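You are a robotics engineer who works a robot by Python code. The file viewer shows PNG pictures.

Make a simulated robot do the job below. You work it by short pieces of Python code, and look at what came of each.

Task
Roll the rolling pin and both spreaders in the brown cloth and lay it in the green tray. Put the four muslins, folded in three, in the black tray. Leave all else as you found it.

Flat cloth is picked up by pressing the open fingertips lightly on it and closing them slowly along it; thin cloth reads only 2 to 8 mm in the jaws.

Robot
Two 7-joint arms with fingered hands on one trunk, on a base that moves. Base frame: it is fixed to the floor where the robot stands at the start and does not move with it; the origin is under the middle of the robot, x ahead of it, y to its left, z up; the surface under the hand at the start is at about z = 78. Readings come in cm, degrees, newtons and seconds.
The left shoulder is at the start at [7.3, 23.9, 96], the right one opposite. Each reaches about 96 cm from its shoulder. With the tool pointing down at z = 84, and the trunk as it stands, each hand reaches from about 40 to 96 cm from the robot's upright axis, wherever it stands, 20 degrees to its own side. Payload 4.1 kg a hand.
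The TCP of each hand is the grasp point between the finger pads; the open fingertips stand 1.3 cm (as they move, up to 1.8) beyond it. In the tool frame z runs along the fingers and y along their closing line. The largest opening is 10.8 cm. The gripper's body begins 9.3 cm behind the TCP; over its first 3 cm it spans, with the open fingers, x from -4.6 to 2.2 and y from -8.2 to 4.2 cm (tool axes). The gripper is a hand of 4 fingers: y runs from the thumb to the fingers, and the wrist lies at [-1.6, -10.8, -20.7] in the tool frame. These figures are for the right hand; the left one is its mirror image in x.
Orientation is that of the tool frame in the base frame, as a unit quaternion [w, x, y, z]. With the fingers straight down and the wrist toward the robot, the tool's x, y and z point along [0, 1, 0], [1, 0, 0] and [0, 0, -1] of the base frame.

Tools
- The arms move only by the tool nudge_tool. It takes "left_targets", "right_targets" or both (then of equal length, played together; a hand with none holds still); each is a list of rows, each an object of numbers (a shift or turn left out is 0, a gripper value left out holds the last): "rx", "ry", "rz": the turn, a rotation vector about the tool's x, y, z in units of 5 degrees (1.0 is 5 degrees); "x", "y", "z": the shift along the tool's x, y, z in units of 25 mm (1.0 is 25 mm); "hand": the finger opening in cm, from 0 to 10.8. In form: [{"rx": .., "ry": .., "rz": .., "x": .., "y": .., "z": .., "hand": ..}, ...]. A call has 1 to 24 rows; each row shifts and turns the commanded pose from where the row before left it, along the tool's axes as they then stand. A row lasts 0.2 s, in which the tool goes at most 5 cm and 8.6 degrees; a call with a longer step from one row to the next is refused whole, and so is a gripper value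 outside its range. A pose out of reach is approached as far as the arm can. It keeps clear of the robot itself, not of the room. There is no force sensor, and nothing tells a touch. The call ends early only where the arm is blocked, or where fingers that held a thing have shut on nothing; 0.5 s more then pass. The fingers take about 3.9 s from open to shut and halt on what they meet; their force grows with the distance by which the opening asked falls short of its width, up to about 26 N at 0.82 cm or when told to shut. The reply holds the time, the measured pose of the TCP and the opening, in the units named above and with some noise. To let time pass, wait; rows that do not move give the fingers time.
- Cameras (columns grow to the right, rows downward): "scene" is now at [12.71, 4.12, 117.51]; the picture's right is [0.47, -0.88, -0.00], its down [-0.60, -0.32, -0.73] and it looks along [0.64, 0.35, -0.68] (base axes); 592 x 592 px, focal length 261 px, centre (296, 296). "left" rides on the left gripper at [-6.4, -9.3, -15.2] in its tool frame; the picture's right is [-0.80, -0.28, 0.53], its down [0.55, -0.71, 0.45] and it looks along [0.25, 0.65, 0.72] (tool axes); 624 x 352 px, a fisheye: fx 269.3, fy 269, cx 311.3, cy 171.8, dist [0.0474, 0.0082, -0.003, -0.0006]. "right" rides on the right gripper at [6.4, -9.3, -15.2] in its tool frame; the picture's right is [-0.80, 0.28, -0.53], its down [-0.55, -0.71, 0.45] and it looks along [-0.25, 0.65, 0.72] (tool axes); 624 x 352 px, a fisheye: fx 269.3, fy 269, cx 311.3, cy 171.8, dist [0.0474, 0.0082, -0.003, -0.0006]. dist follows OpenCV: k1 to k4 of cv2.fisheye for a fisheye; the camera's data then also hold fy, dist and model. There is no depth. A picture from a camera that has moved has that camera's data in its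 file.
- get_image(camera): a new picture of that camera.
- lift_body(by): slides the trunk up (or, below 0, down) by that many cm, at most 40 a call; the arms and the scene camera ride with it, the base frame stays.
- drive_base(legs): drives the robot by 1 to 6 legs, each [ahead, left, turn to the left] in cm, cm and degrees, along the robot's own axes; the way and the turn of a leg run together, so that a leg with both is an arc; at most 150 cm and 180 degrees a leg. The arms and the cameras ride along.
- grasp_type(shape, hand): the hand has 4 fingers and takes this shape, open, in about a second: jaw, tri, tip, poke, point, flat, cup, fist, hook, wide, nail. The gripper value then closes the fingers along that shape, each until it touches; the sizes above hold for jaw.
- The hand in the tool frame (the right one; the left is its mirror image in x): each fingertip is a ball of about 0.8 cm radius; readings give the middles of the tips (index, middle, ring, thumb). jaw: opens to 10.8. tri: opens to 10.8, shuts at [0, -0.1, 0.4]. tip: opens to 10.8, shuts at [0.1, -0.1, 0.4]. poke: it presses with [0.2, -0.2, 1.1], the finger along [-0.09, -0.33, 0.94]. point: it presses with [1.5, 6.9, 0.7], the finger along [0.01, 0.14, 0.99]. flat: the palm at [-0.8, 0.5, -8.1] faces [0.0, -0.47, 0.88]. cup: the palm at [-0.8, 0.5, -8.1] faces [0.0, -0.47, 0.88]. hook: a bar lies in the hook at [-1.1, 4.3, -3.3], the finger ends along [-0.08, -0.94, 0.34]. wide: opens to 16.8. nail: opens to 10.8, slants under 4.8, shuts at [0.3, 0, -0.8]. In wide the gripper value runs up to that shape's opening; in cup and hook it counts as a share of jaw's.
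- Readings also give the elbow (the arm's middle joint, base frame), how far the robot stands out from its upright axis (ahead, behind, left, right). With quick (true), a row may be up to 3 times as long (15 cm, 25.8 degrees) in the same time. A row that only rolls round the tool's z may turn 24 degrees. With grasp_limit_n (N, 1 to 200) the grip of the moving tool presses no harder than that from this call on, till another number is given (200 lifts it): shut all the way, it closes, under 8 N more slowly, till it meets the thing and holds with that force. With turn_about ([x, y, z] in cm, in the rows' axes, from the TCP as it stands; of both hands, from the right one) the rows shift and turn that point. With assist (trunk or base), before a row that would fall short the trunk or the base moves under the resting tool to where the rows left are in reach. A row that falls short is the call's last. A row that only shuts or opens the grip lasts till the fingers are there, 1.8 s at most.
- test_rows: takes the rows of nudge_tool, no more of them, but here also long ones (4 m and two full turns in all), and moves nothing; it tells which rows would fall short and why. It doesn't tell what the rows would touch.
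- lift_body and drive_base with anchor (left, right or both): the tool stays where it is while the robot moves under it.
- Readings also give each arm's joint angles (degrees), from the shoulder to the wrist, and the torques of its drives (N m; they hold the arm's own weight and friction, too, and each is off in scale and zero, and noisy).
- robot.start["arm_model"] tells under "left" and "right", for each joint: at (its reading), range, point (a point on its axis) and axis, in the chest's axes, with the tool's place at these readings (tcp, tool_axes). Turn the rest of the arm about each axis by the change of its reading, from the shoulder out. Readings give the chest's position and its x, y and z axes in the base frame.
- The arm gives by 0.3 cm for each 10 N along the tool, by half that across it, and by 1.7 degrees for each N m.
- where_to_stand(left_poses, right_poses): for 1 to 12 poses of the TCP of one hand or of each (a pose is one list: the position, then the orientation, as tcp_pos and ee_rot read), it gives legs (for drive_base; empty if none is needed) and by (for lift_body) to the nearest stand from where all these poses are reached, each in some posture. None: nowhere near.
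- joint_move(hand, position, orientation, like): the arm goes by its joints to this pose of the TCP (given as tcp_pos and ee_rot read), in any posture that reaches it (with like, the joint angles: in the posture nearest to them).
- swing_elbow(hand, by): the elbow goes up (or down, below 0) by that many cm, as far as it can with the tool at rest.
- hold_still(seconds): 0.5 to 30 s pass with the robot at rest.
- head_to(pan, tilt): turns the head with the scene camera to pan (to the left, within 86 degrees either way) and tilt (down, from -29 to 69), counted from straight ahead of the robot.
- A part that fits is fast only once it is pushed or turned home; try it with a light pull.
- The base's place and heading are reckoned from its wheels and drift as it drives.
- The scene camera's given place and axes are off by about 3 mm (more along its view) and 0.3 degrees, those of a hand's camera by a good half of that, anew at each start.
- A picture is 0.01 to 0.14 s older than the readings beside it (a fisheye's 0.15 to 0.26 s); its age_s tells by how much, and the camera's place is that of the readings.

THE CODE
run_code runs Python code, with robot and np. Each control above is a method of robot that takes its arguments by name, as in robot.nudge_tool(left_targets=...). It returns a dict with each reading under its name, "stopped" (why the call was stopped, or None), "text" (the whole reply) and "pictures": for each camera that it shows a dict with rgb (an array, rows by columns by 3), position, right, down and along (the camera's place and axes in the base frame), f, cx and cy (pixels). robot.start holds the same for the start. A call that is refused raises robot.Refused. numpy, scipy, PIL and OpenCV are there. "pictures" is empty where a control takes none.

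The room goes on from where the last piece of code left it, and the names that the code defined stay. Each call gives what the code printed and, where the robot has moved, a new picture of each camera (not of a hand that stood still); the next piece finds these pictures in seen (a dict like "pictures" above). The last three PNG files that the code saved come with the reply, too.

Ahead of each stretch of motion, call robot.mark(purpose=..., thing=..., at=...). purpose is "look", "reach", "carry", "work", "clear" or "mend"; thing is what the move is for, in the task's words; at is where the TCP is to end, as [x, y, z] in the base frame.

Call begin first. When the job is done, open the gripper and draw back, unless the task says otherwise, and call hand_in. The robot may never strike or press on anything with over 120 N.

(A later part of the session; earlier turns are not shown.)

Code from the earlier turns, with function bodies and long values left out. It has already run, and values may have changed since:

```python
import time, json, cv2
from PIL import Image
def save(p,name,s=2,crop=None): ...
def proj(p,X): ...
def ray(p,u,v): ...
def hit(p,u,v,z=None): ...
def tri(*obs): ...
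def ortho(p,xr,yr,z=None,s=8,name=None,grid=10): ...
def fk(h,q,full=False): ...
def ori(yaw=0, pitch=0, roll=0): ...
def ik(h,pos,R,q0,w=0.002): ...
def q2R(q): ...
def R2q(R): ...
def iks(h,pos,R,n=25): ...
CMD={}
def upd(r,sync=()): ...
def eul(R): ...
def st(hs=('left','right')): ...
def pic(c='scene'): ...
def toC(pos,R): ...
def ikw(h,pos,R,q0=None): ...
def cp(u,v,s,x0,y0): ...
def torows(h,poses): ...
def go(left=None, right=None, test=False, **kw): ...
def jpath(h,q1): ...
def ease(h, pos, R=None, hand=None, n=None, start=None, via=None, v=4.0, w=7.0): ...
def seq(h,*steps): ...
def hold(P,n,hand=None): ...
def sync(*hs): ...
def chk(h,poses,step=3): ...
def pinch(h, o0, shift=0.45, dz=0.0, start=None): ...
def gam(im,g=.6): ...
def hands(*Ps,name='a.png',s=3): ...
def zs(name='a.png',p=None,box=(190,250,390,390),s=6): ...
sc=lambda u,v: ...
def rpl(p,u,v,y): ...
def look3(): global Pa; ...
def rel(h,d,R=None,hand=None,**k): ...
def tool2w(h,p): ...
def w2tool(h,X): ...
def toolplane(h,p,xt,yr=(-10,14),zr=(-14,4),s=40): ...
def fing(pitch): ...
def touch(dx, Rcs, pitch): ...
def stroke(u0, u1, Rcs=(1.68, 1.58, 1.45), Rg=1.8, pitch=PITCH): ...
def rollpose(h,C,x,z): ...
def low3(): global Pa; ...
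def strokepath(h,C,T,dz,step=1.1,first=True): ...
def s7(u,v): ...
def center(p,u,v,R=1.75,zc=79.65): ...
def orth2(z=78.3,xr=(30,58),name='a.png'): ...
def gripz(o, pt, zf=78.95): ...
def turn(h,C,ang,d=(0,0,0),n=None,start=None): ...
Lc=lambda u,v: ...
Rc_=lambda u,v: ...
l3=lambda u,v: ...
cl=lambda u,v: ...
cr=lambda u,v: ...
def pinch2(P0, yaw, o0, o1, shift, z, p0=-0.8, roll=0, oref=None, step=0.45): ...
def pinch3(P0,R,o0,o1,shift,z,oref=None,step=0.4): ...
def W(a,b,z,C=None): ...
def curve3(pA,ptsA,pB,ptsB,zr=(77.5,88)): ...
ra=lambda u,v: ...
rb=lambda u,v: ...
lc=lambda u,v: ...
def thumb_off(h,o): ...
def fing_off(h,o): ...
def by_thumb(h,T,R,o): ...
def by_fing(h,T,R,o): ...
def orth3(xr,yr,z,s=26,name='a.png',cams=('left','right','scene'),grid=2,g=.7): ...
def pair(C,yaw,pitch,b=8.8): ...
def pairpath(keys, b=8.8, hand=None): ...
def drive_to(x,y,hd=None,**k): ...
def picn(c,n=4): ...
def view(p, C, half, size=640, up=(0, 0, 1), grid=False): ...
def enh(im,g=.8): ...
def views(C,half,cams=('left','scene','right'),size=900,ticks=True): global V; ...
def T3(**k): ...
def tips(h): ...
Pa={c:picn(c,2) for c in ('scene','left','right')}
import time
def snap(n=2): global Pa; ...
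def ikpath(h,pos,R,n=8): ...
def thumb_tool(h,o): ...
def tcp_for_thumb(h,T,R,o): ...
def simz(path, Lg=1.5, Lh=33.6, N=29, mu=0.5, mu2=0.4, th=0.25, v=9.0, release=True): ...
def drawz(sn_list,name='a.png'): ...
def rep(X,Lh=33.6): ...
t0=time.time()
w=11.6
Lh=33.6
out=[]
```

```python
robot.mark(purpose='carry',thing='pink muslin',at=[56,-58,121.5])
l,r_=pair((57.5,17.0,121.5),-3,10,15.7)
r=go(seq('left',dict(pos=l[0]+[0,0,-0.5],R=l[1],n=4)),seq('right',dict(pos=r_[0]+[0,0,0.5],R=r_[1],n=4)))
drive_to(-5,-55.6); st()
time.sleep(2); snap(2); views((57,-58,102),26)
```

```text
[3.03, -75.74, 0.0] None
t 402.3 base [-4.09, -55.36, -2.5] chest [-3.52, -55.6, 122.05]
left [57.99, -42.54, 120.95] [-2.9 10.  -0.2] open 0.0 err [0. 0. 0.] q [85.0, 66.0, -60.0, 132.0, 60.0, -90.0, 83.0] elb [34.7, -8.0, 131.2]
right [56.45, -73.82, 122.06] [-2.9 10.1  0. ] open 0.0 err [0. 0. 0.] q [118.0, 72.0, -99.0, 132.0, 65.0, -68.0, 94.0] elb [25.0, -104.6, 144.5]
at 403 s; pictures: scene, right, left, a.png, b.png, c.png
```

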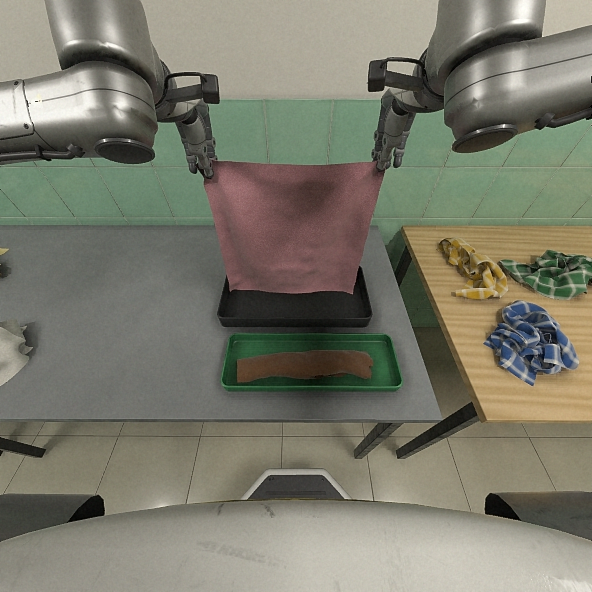

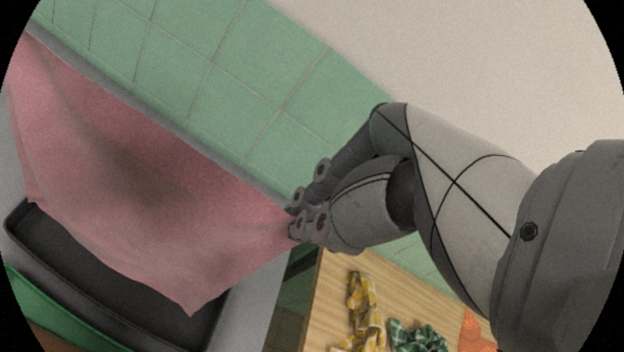

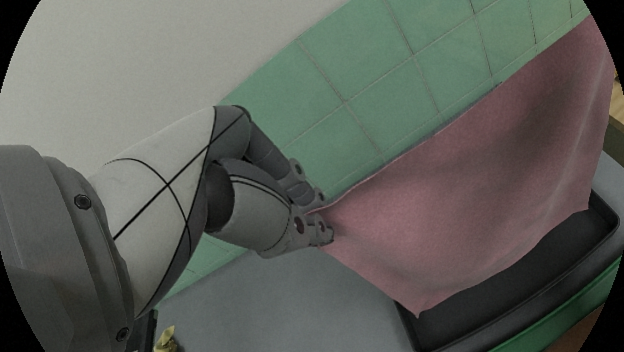

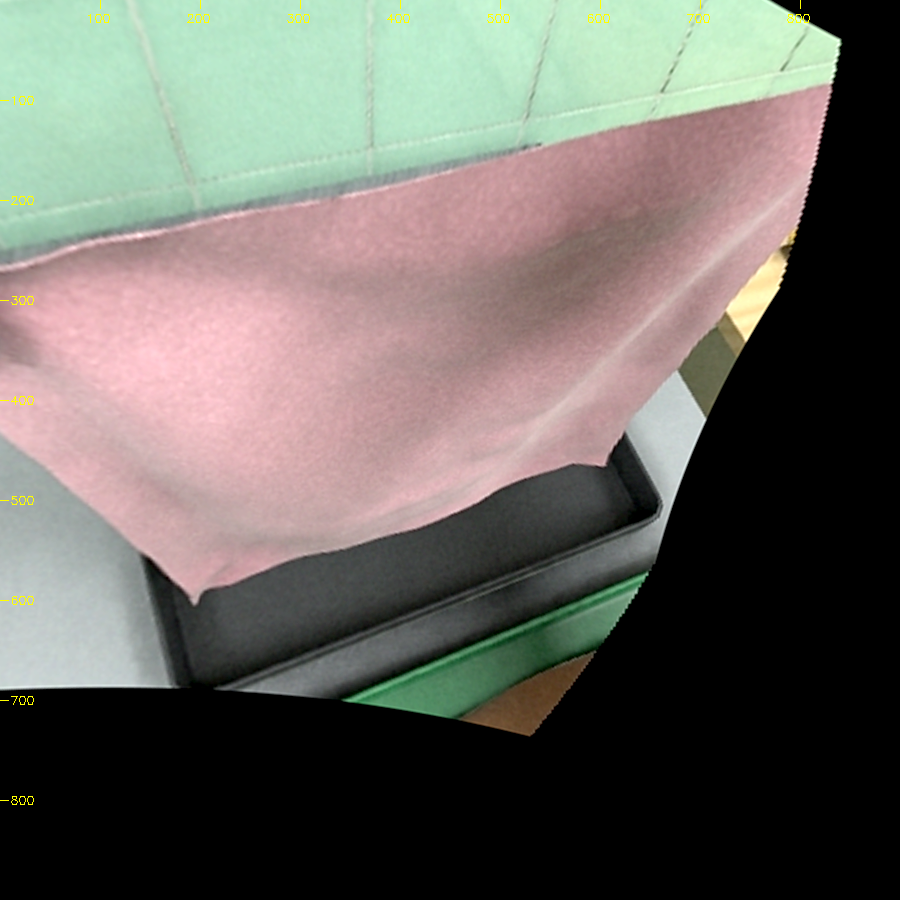

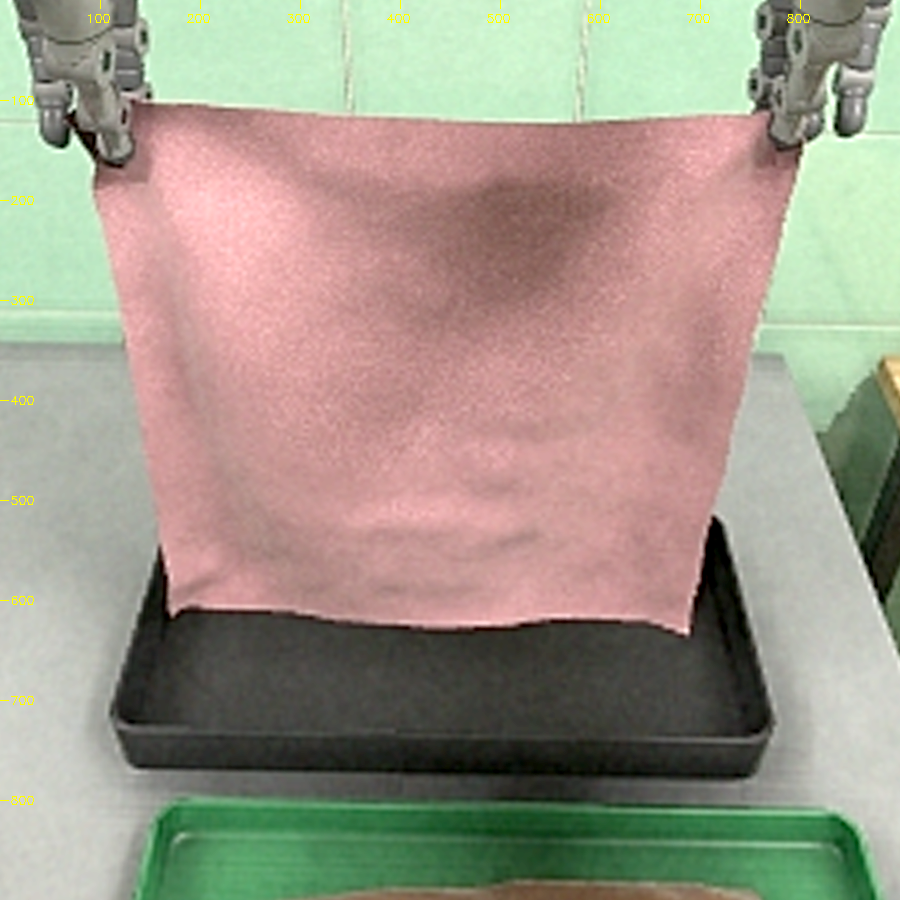

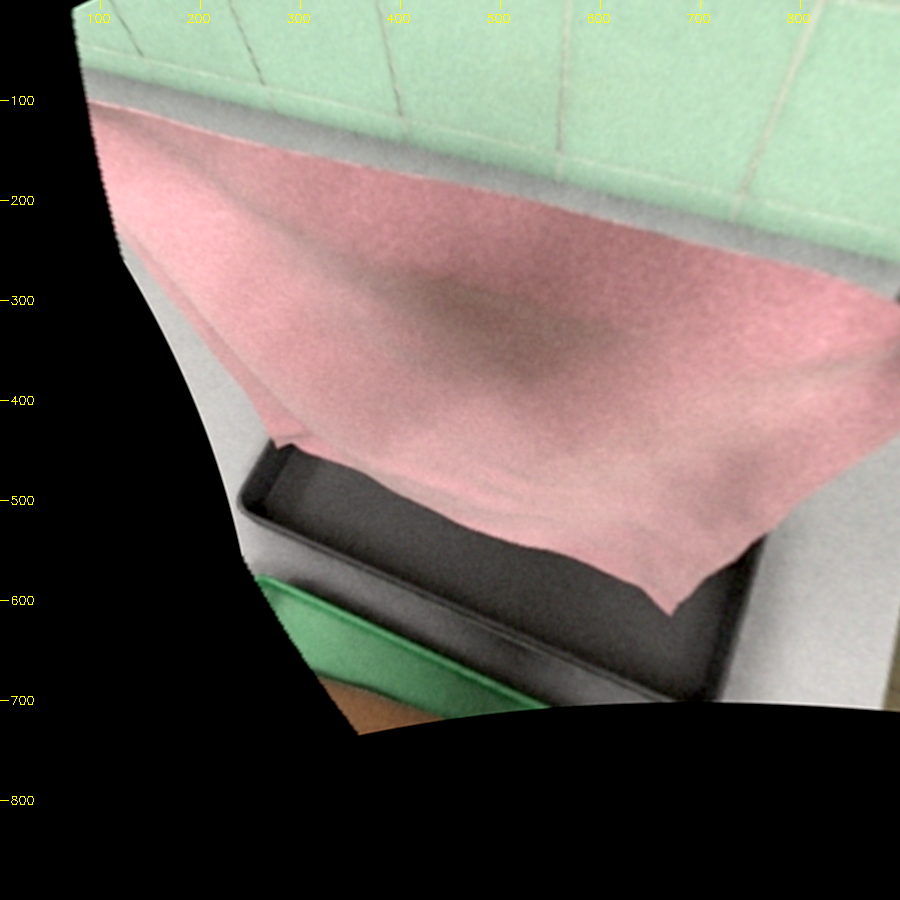

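```python
print('BL',T3(l=(196,604),s=(173,618),r=(277,447)))
print('BR',T3(l=(607,467),s=(690,635),r=(671,615)))
print('mid',curve3(V['scene'],[(260,610),(430,628),(590,619)],V['left'],[(196,604),(210,590),(300,557),(400,535),(470,505),(520,478),(565,463),(607,467)],zr=(80,95)))
ortho(Pa['scene'],(44,76),(-86,-32),z=83,s=18,grid=2,name='a.png')
Image.fromarray(gam(np.array(Image.open('a.png')),.6)).save('a.png')
```

```text
BL (array([ 57.81, -39.85,  87.  ]), [0.33, 0.19, 0.15])
BR (array([ 55.43, -74.16,  87.21]), [0.25, 0.26, 0.06])
mid [[ 58.48 -45.37  86.71   0.28]
 [ 57.19 -56.84  86.07   0.21]
 [ 57.73 -67.74  86.07   0.23]]
at 403 s; pictures: a.png
```

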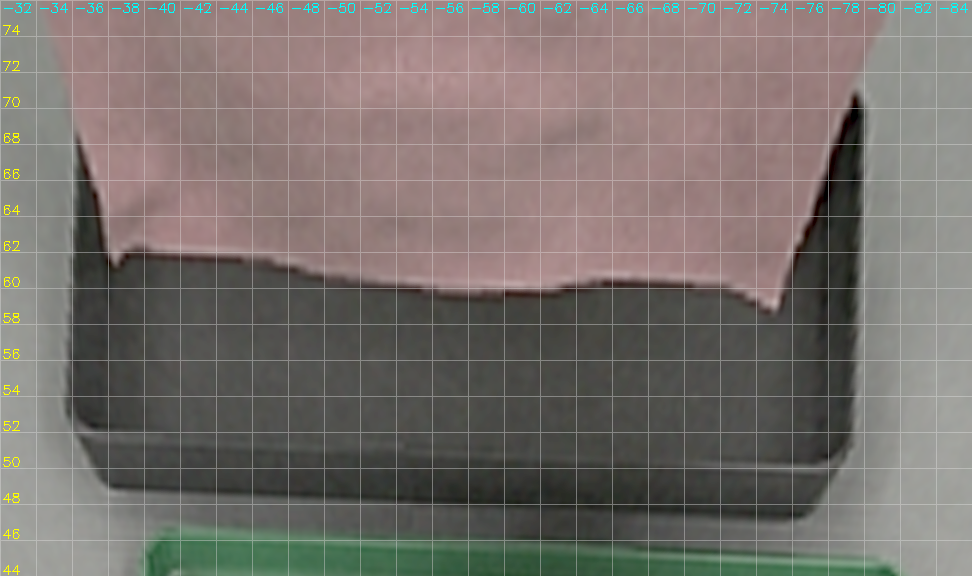

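```python
def zpose(a,h,pitch,Z):
    yw=np.radians(Z['yaw']); C=np.array([Z['c'][0]+a*np.cos(yw),Z['c'][1]+a*np.sin(yw),Z['floor']+h])
    l,r_=pair(C,Z['yaw'],pitch,Z['b']); k=Z['dz']*min(1,h/15.)
    return (l[0]+[0,0,k/2],l[1]),(r_[0]-[0,0,k/2],r_[1])
def zleg(keys,Z,step=1.7,start=True):
    L=[];Rr=[]
    for k0,k1 in zip(keys[:-1],keys[1:]):
        n=max(1,int(round(np.hypot(k1[0]-k0[0],k1[1]-k0[1])/step)))
        for i in range(1,n+1):
            k=np.array(k0)+(np.array(k1)-np.array(k0))*i/n; l,r_=zpose(*k,Z); L.append((*l,None)); Rr.append((*r_,None))
    return L,Rr
Z=dict(c=(61.3,-58.2),yaw=-2.7,floor=78.45,b=15.7,dz=-1.0); Lh=34.6
K0=(-6.5,Lh+0.8,8);K1=(-4.2,Lh-0.9,7);K2=(5.0,Lh-10.2,0);K3=(-6.6,Lh-21.4,0);K4=(4.0,2.8,-14)
l,r_=zpose(*K0,Z)
L=seq('left',dict(pos=l[0],R=l[1],n=6)); Rr=seq('right',dict(pos=r_[0],R=r_[1],n=6))
L2,R2_=zleg([K0,K1,K2],Z,step=1.5); L+=L2; Rr+=R2_
La,Ra_=zleg([K2,K3,K4],Z); chk('left',L+La,6); chk('right',Rr+Ra_,6)
robot.mark(purpose='work',thing='pink muslin',at=[66.3,-58.4,102.9])
r=go(L,Rr); st(); snap(2); views((61,-58,82),24)
```

```text
left [ 56. -42. 114.] [78.0, 66.0, -63.0, 137.0, 53.0, -88.0, 88.0] 0.0 [ 35.  -7. 128.]
left [ 61. -42. 109.] [74.0, 61.0, -67.0, 126.0, 50.0, -82.0, 83.0] 0.0 [ 36.  -9. 124.]
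left [ 67. -43. 102.] [72.0, 54.0, -70.0, 110.0, 50.0, -75.0, 76.0] 0.0 [ 38. -12. 121.]
left [ 59. -42.  95.] [62.0, 57.0, -74.0, 123.0, 38.0, -77.0, 85.0] 0.0 [ 35.  -9. 117.]
left [ 59. -42.  88.] [58.0, 53.0, -76.0, 117.0, 36.0, -73.0, 84.0] 0.0 [ 35. -10. 113.]
left [ 66. -43.  81.] [61.0, 43.0, -77.0, 91.0, 50.0, -65.0, 69.0] 0.0 [ 38. -16. 111.]
right [ 54. -74. 115.] [111.0, 70.0, -102.0, 137.0, 56.0, -68.0, 101.0] 0.0 [  27. -105.  141.]
right [ 59. -74. 110.] [105.0, 65.0, -104.0, 127.0, 54.0, -63.0, 98.0] 0.0 [  31. -104.  139.]
right [ 66. -74. 103.] [99.0, 57.0, -106.0, 111.0, 57.0, -55.0, 91.0] 0.0 [  34. -101.  135.]
right [ 58. -74.  96.] [90.0, 59.0, -107.0, 124.0, 40.0, -61.0, 105.0] 0.0 [  34. -103.  130.]
right [ 57. -74.  89.] [84.0, 55.0, -109.0, 118.0, 38.0, -58.0, 105.0] 0.0 [  35. -102.  126.]
right [ 65. -74.  81.] [81.0, 44.0, -108.0, 93.0, 58.0, -47.0, 86.0] 0.0 [ 39. -97. 122.]
t 406.8 base [-4.08, -55.36, -2.5] chest [-3.35, -55.59, 122.05]
left [67.07, -42.75, 102.26] [-2.8 -0.1  0.1] open 0.0 err [ 0.04  0.   -0.09] q [72.0, 54.0, -70.0, 111.0, 50.0, -76.0, 76.0] elb [38.1, -11.4, 121.2]
right [65.55, -74.06, 103.28] [-2.6 -0.3 -0. ] open 0.0 err [-0.    0.06 -0.07] q [100.0, 58.0, -106.0, 112.0, 57.0, -55.0, 92.0] elb [34.0, -100.7, 135.5]
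at 408 s; pictures: scene, right, left, a.png, b.png, c.png
```

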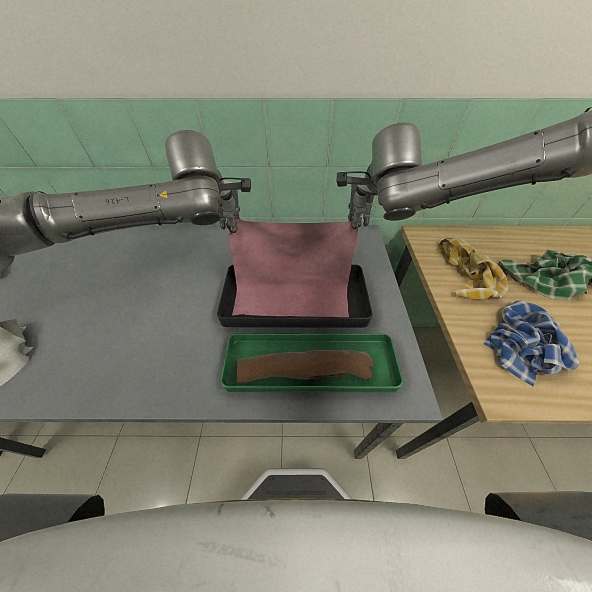

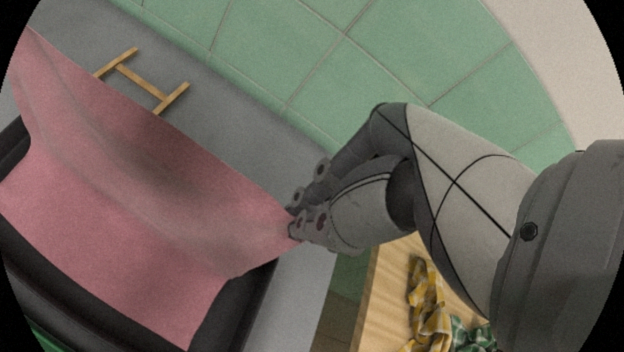

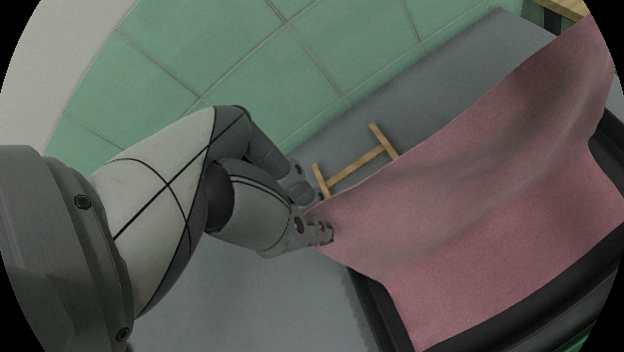

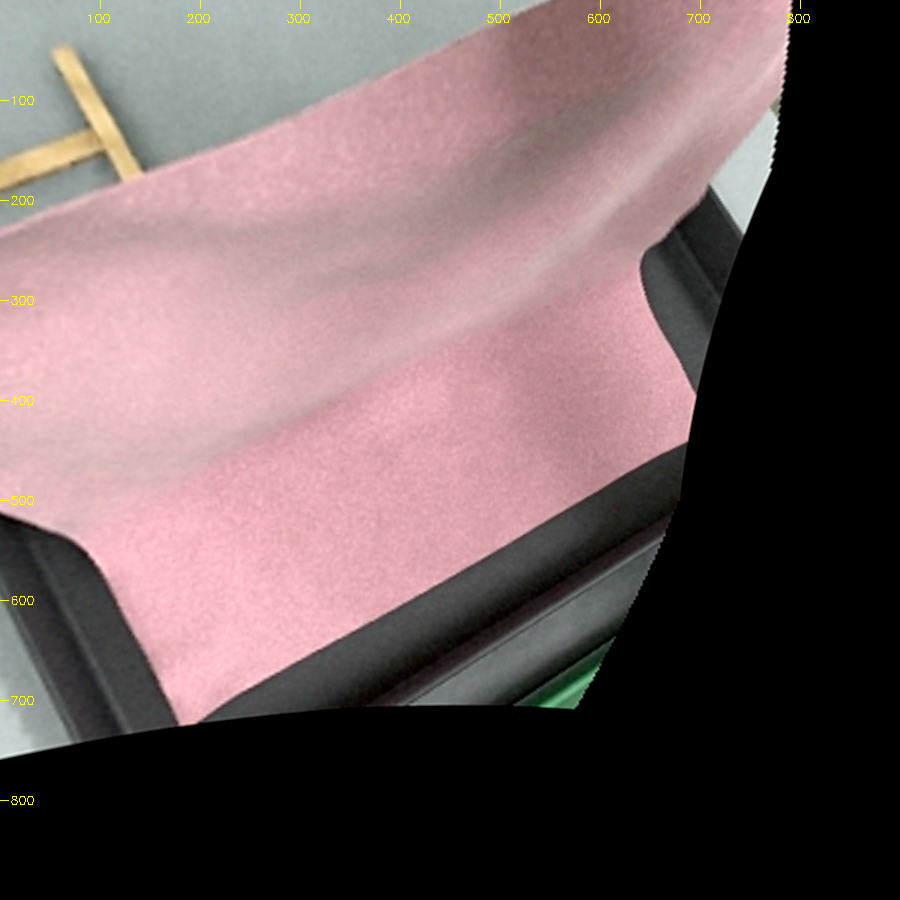

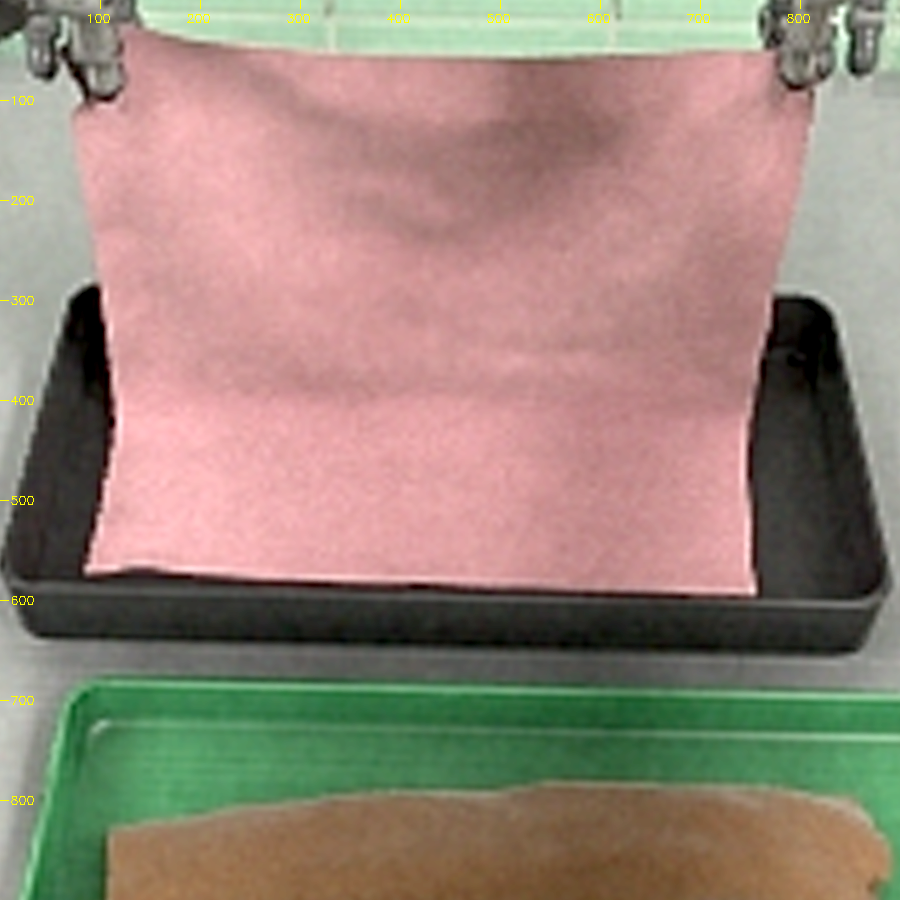

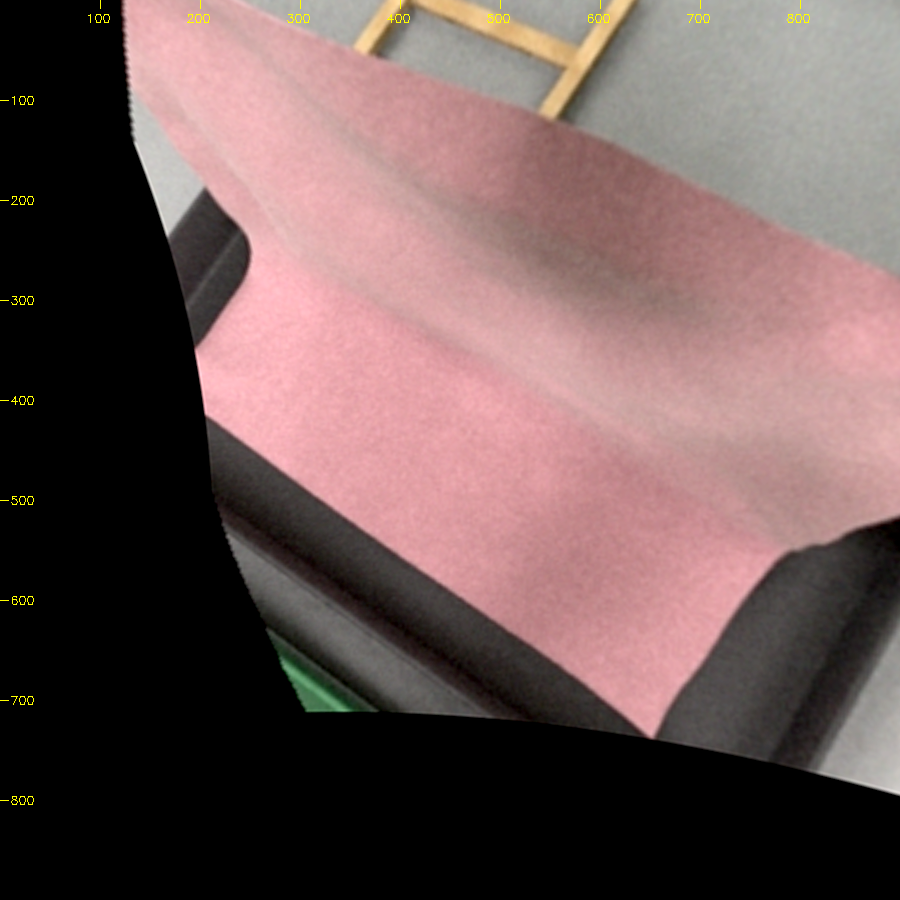

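```python
def tr(X,Z):
    yw=np.radians(Z['yaw']); d=np.array(X,float)[...,:2]-Z['c']; return np.stack([d@[np.cos(yw),np.sin(yw)],d@[-np.sin(yw),np.cos(yw)]],-1).round(1)
def otray(z,cams=('left','right','scene'),name='a.png',s=20,ar=(-12,12),br=(-24,24)):
    yw=np.radians(Z['yaw']); a=ar[1]-(np.arange(int((ar[1]-ar[0])*s))+.5)/s; b=br[1]-(np.arange(int((br[1]-br[0])*s))+.5)/s
    Bm,A=np.meshgrid(b,a); X=np.stack([Z['c'][0]+A*np.cos(yw)-Bm*np.sin(yw),Z['c'][1]+A*np.sin(yw)+Bm*np.cos(yw),np.full_like(A,z)],-1); ims=[]
    for c in cams:
        uv=proj(Pa[c],X).astype(np.float32); im=gam(cv2.remap(np.ascontiguousarray(Pa[c]['rgb']),uv[...,0],uv[...,1],cv2.INTER_CUBIC),.7).copy(); ov=im.copy()
        for t in range(ar[0]+2,ar[1],2): cv2.line(ov,(0,(ar[1]-t)*s),(im.shape[1],(ar[1]-t)*s),(255,255,255),1)
        im=cv2.addWeighted(im,.8,ov,.2,0)
        for t in range(ar[0]+2,ar[1],2): cv2.putText(im,str(t),(2,(ar[1]-t)*s+4),0,.45,(255,255,0),1)
        for t in range(br[0]+4,br[1],4): cv2.putText(im,str(t),((br[1]-t)*s-8,12),0,.45,(0,255,255),1)
        ims.append(im)
    Image.fromarray(np.vstack(ims)).save(name)
otray(78.6)
eS=[(88,575),(103,500),(117,420),(112,350),(100,270),(75,130)]
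E=curve3(V['left'],[(178,722),(150,665),(120,605),(95,555),(70,535),(30,522)],V['right'],[(195,348),(225,305),(245,275),(250,250),(240,225),(205,185),(135,95)],zr=(77.5,90)); print(np.c_[tr(E[:,:3],Z),E[:,2:]])
```

```text
[[-5.5  18.8  78.57 38.93]
 [-2.3  18.6  78.87  0.59]
 [ 1.1  18.6  79.05  0.3 ]
 [ 3.7  18.2  80.6   0.24]
 [ 4.3  17.9  84.05  0.2 ]
 [ 4.2  17.6  89.05  0.21]]
at 408 s; pictures: a.png
```

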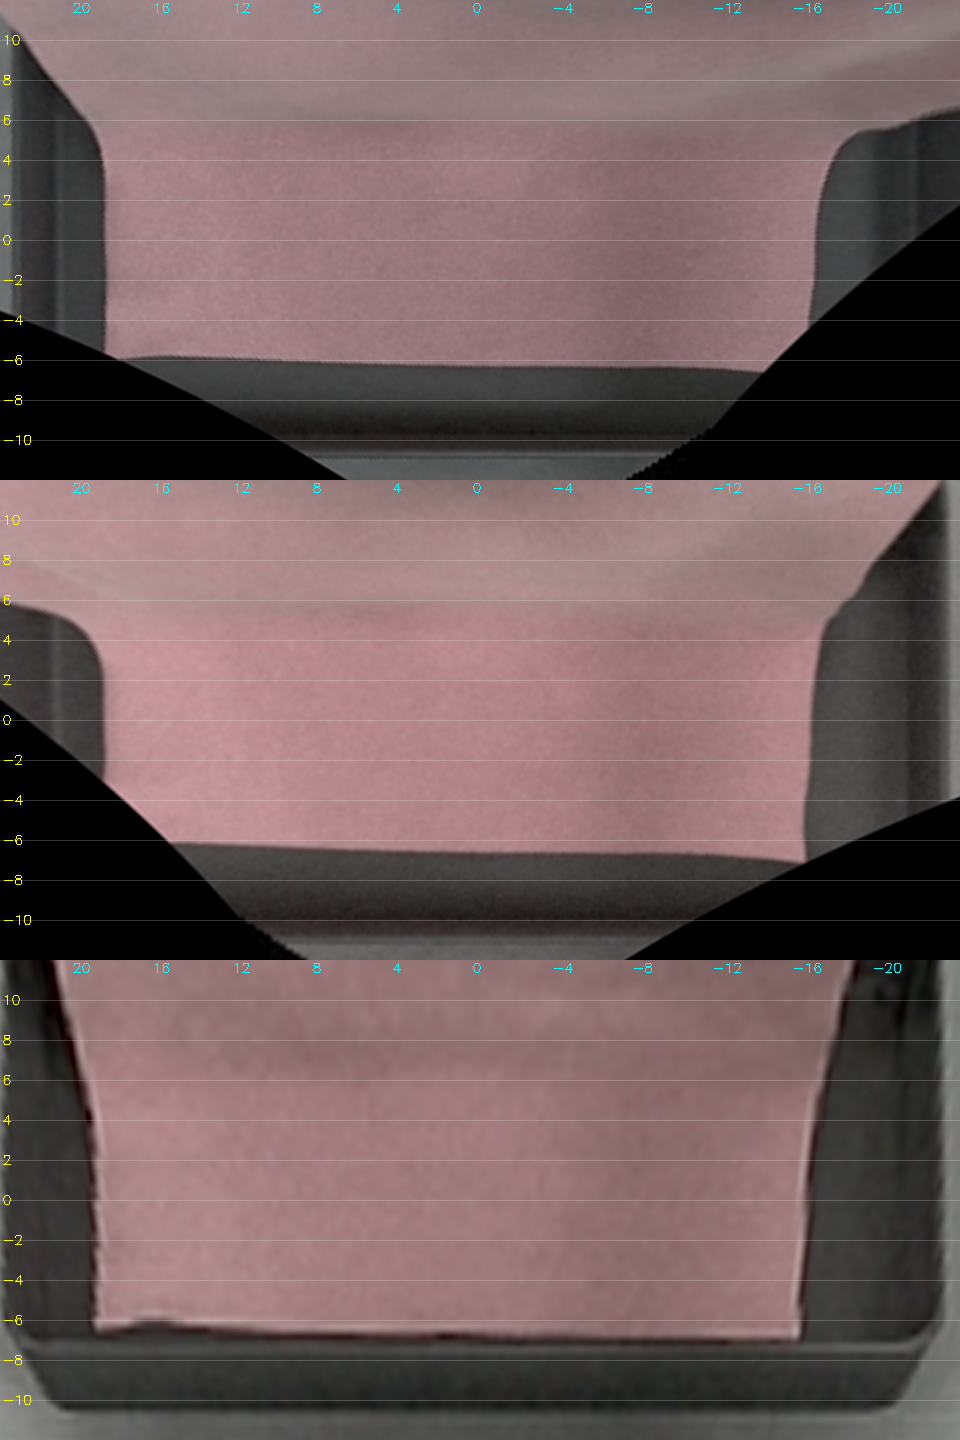

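```python
K3=(-7.2,Lh-21.7,0);K4=(3.6,2.9,-14)
L,Rr=zleg([K2,K3,K4],Z,step=1.5)
n=len(L)
for i in range(n):
    s=min(1,(i+1)/10); d=np.array([0.035,0.7,0])*s
    L[i]=(L[i][0]+d,L[i][1],None); Rr[i]=(Rr[i][0]+d,Rr[i][1],None)
robot.mark(purpose='work',thing='pink muslin',at=[64.9,-57.7,81.4])
r=go(L,Rr); st(); snap(2); views((61,-58,80),22)
```

```text
t 412.5 base [-4.09, -55.36, -2.5] chest [-3.34, -55.6, 122.09]
left [65.67, -42.01, 81.21] [ -2.8 -14.1  -0.1] open 0.0 err [-0.   -0.02 -0.04] q [61.0, 44.0, -78.0, 94.0, 49.0, -65.0, 70.0] elb [38.0, -14.7, 111.6]
right [64.15, -73.38, 81.44] [ -2.7 -14.1  -0. ] open 0.0 err [-0.04 -0.03 -0.01] q [83.0, 43.0, -112.0, 95.0, 57.0, -45.0, 89.0] elb [38.7, -96.1, 123.2]
at 413 s; pictures: scene, right, left, a.png, b.png, c.png
```

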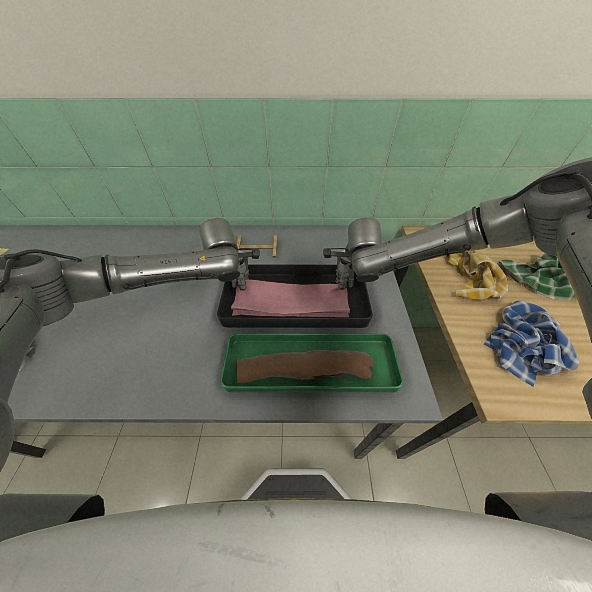

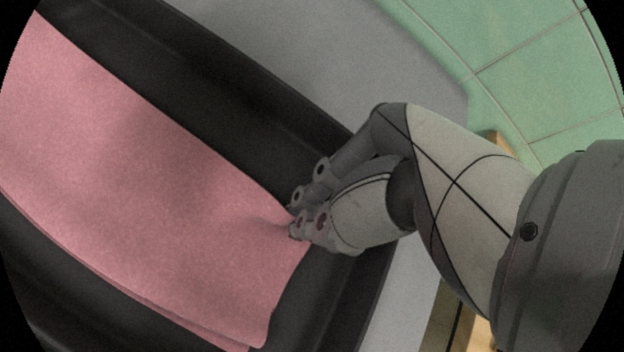

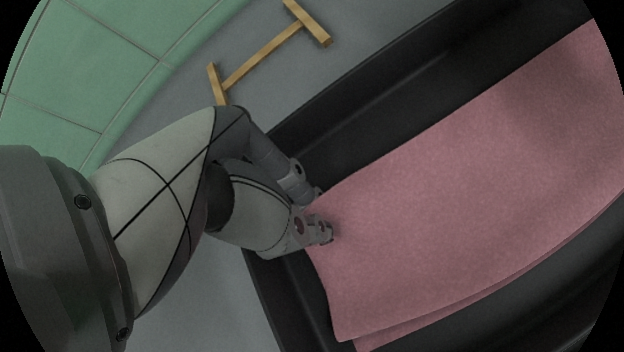

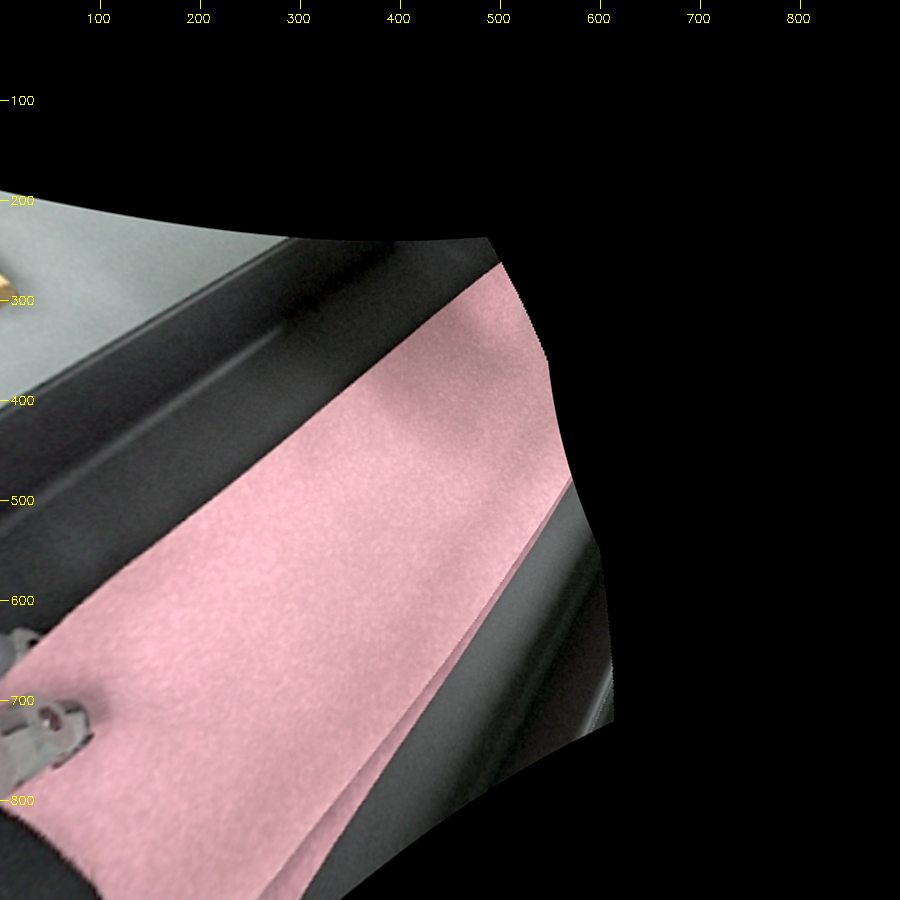

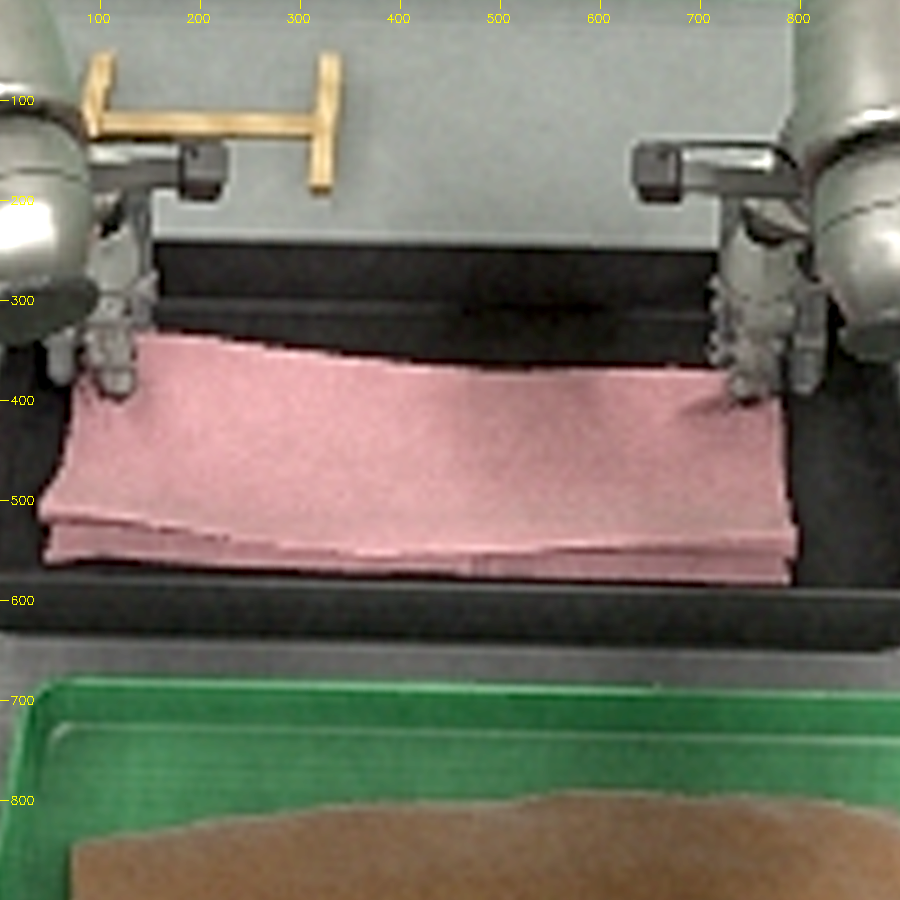

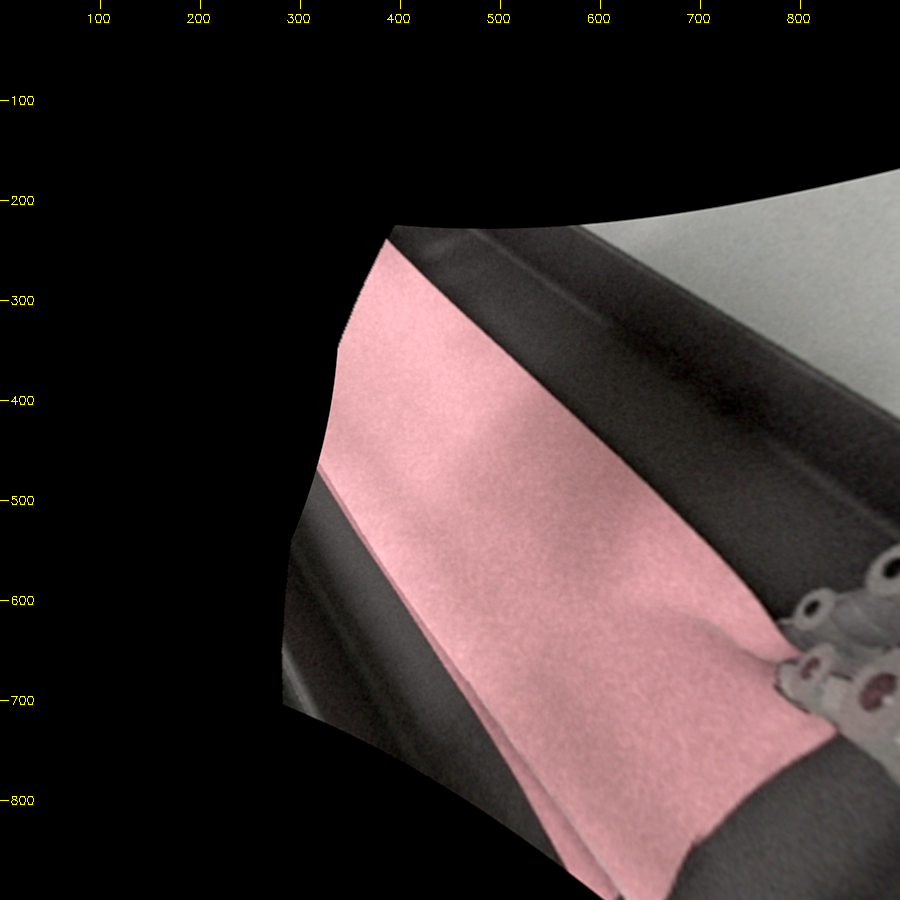

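```python
otray(79.5)
```

```text
at 413 s; pictures: a.png
```

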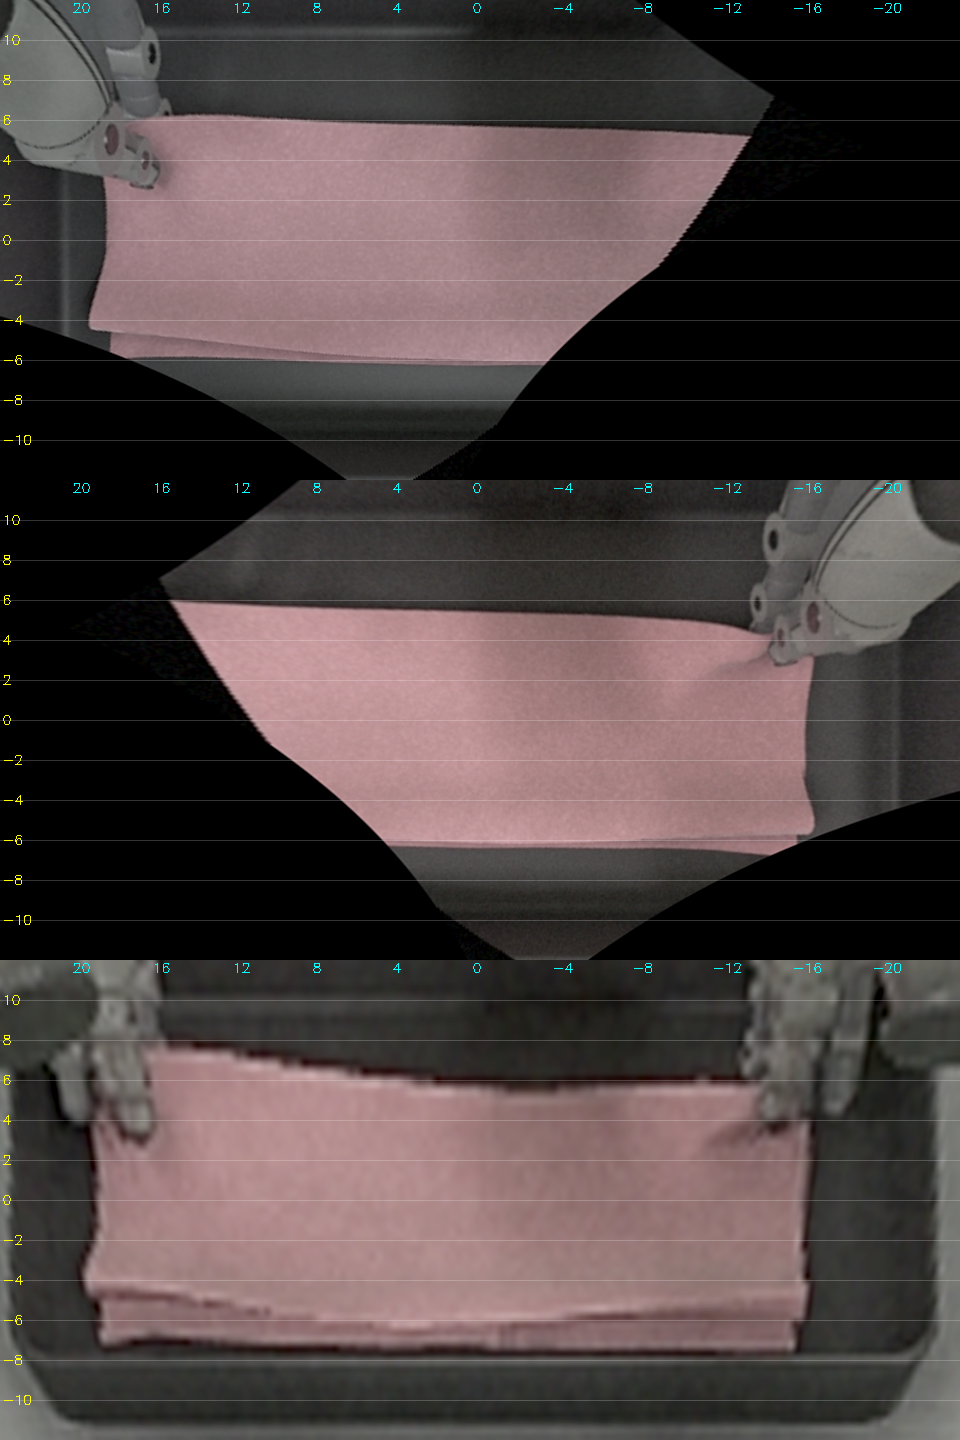

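```python
robot.mark(purpose='clear',thing='pink muslin',at=[63,-58,95])
def release(h):
    p,R=CMD[h]; P=[(p+np.array([0.12,0,0.1])*i,R,o) for i,o in enumerate((1.5,2.3,3.1,3.9,4.4),1)]
    P+=ease(h,P[-1][0]+[0.3,0,4.5],start=P[-1][:2],n=4)
    return P
L=release('left'); Rr=release('right')
r=go(L,Rr); st(); snap(2); otray(79.5)
```

```text
t 414.8 base [-4.09, -55.36, -2.5] chest [-3.38, -55.6, 122.0]
left [66.64, -41.93, 86.27] [ -2.7 -13.9  -0.1] open 4.39 err [0.07 0.06 0.02] q [65.0, 47.0, -76.0, 96.0, 54.0, -68.0, 69.0] elb [38.7, -14.2, 114.8]
right [65.03, -73.37, 86.41] [ -2.7 -14.   -0. ] open 4.26 err [-0.06 -0.02 -0.04] q [89.0, 46.0, -111.0, 97.0, 63.0, -47.0, 86.0] elb [38.5, -96.2, 126.8]
at 415 s; pictures: scene, right, left, a.png
```

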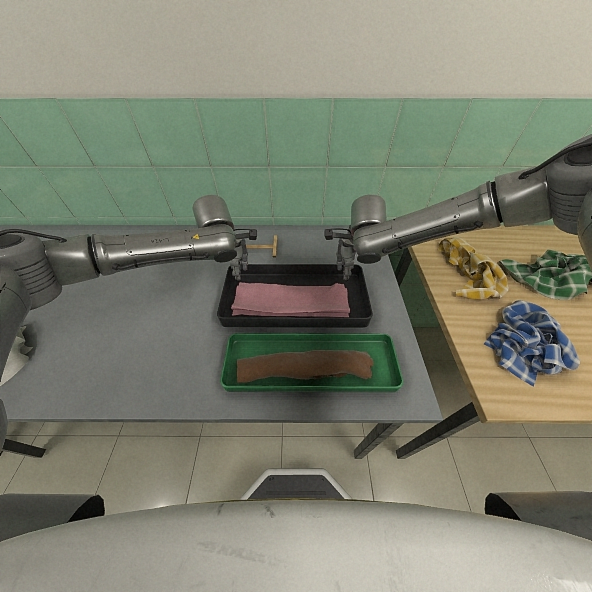

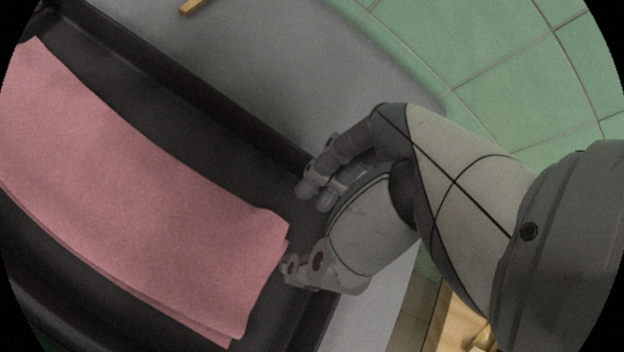

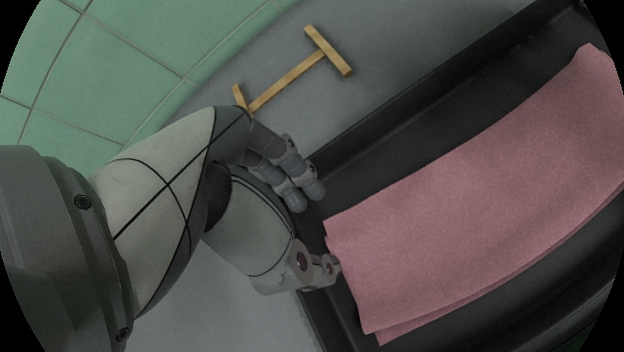

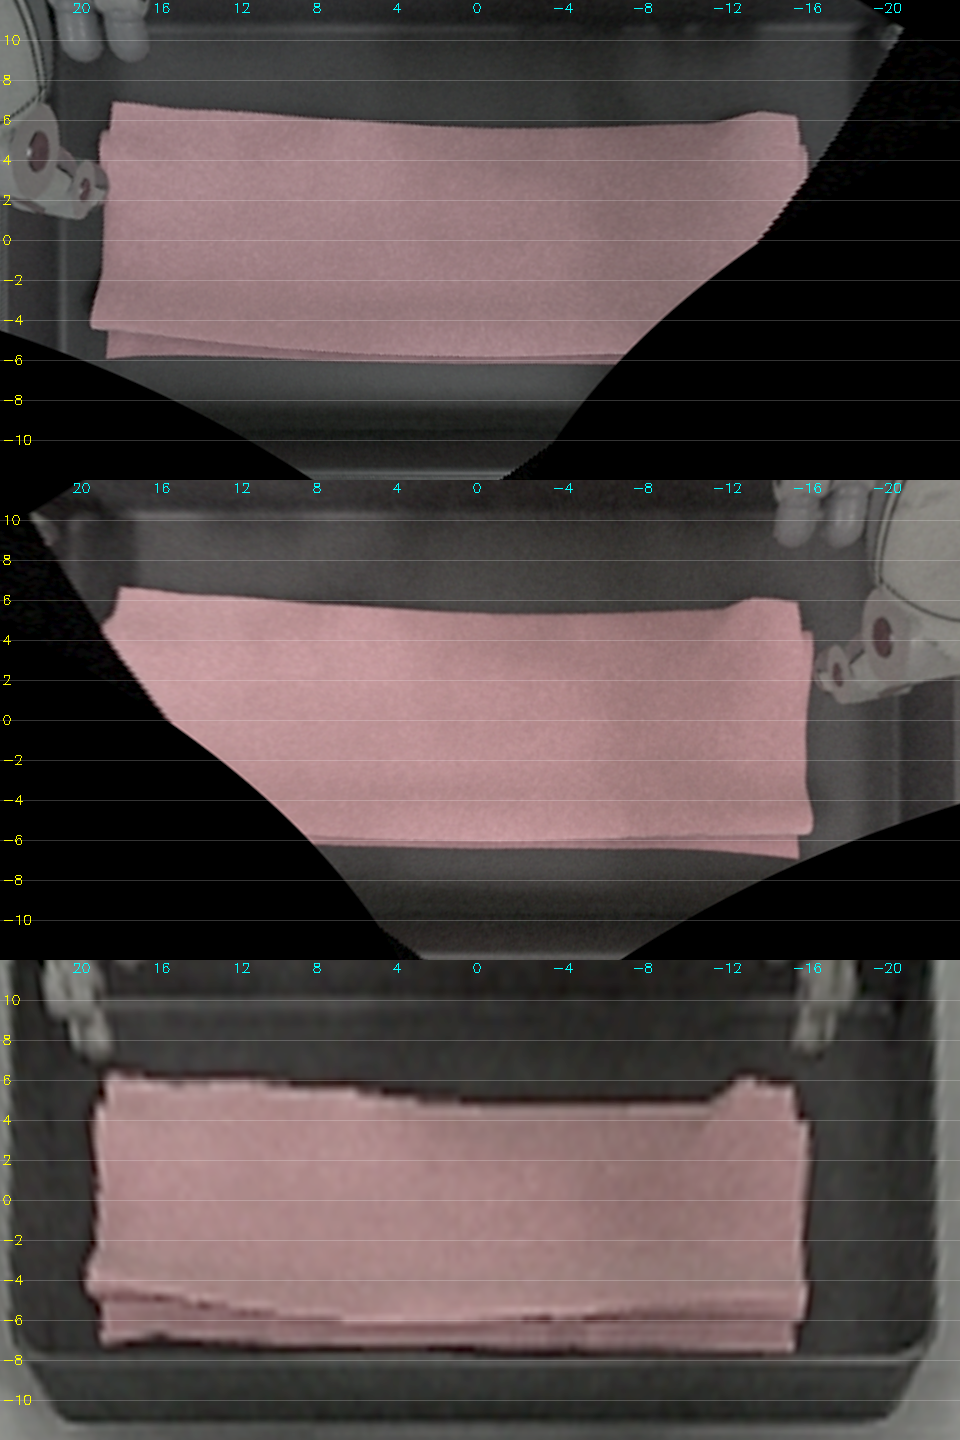

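```python
robot.mark(purpose='reach',thing='white muslin',at=[54,34,97])
l,r_=pair((56,-58,97),-2.7,0,17)
r=go(seq('left',dict(pos=l[0],R=l[1],via=[(65,-42,94)],n=6)),seq('right',dict(pos=r_[0],R=r_[1],via=[(64,-74,94)],n=6)))
drive_to(-6,22); st()
snap(4); views((49,23,80),14)
```

```text
[-5.28, 77.2, 0.0] None
t 420.8 base [-5.94, 23.13, -2.4] chest [-5.45, 22.83, 122.13]
left [54.8, 37.56, 97.0] [-2.4  0.  -0.2] open 4.39 err [0. 0. 0.] q [64.0, 61.0, -73.0, 130.0, 39.0, -79.0, 88.0] elb [32.01, 72.0, 118.6]
right [53.23, 3.6, 96.97] [-2.8 -0.1  0.2] open 4.26 err [0. 0. 0.] q [92.0, 63.0, -110.0, 130.0, 38.0, -62.0, 107.0] elb [29.9, -26.2, 132.0]
at 421 s; pictures: scene, right, left, a.png, b.png, c.png
```

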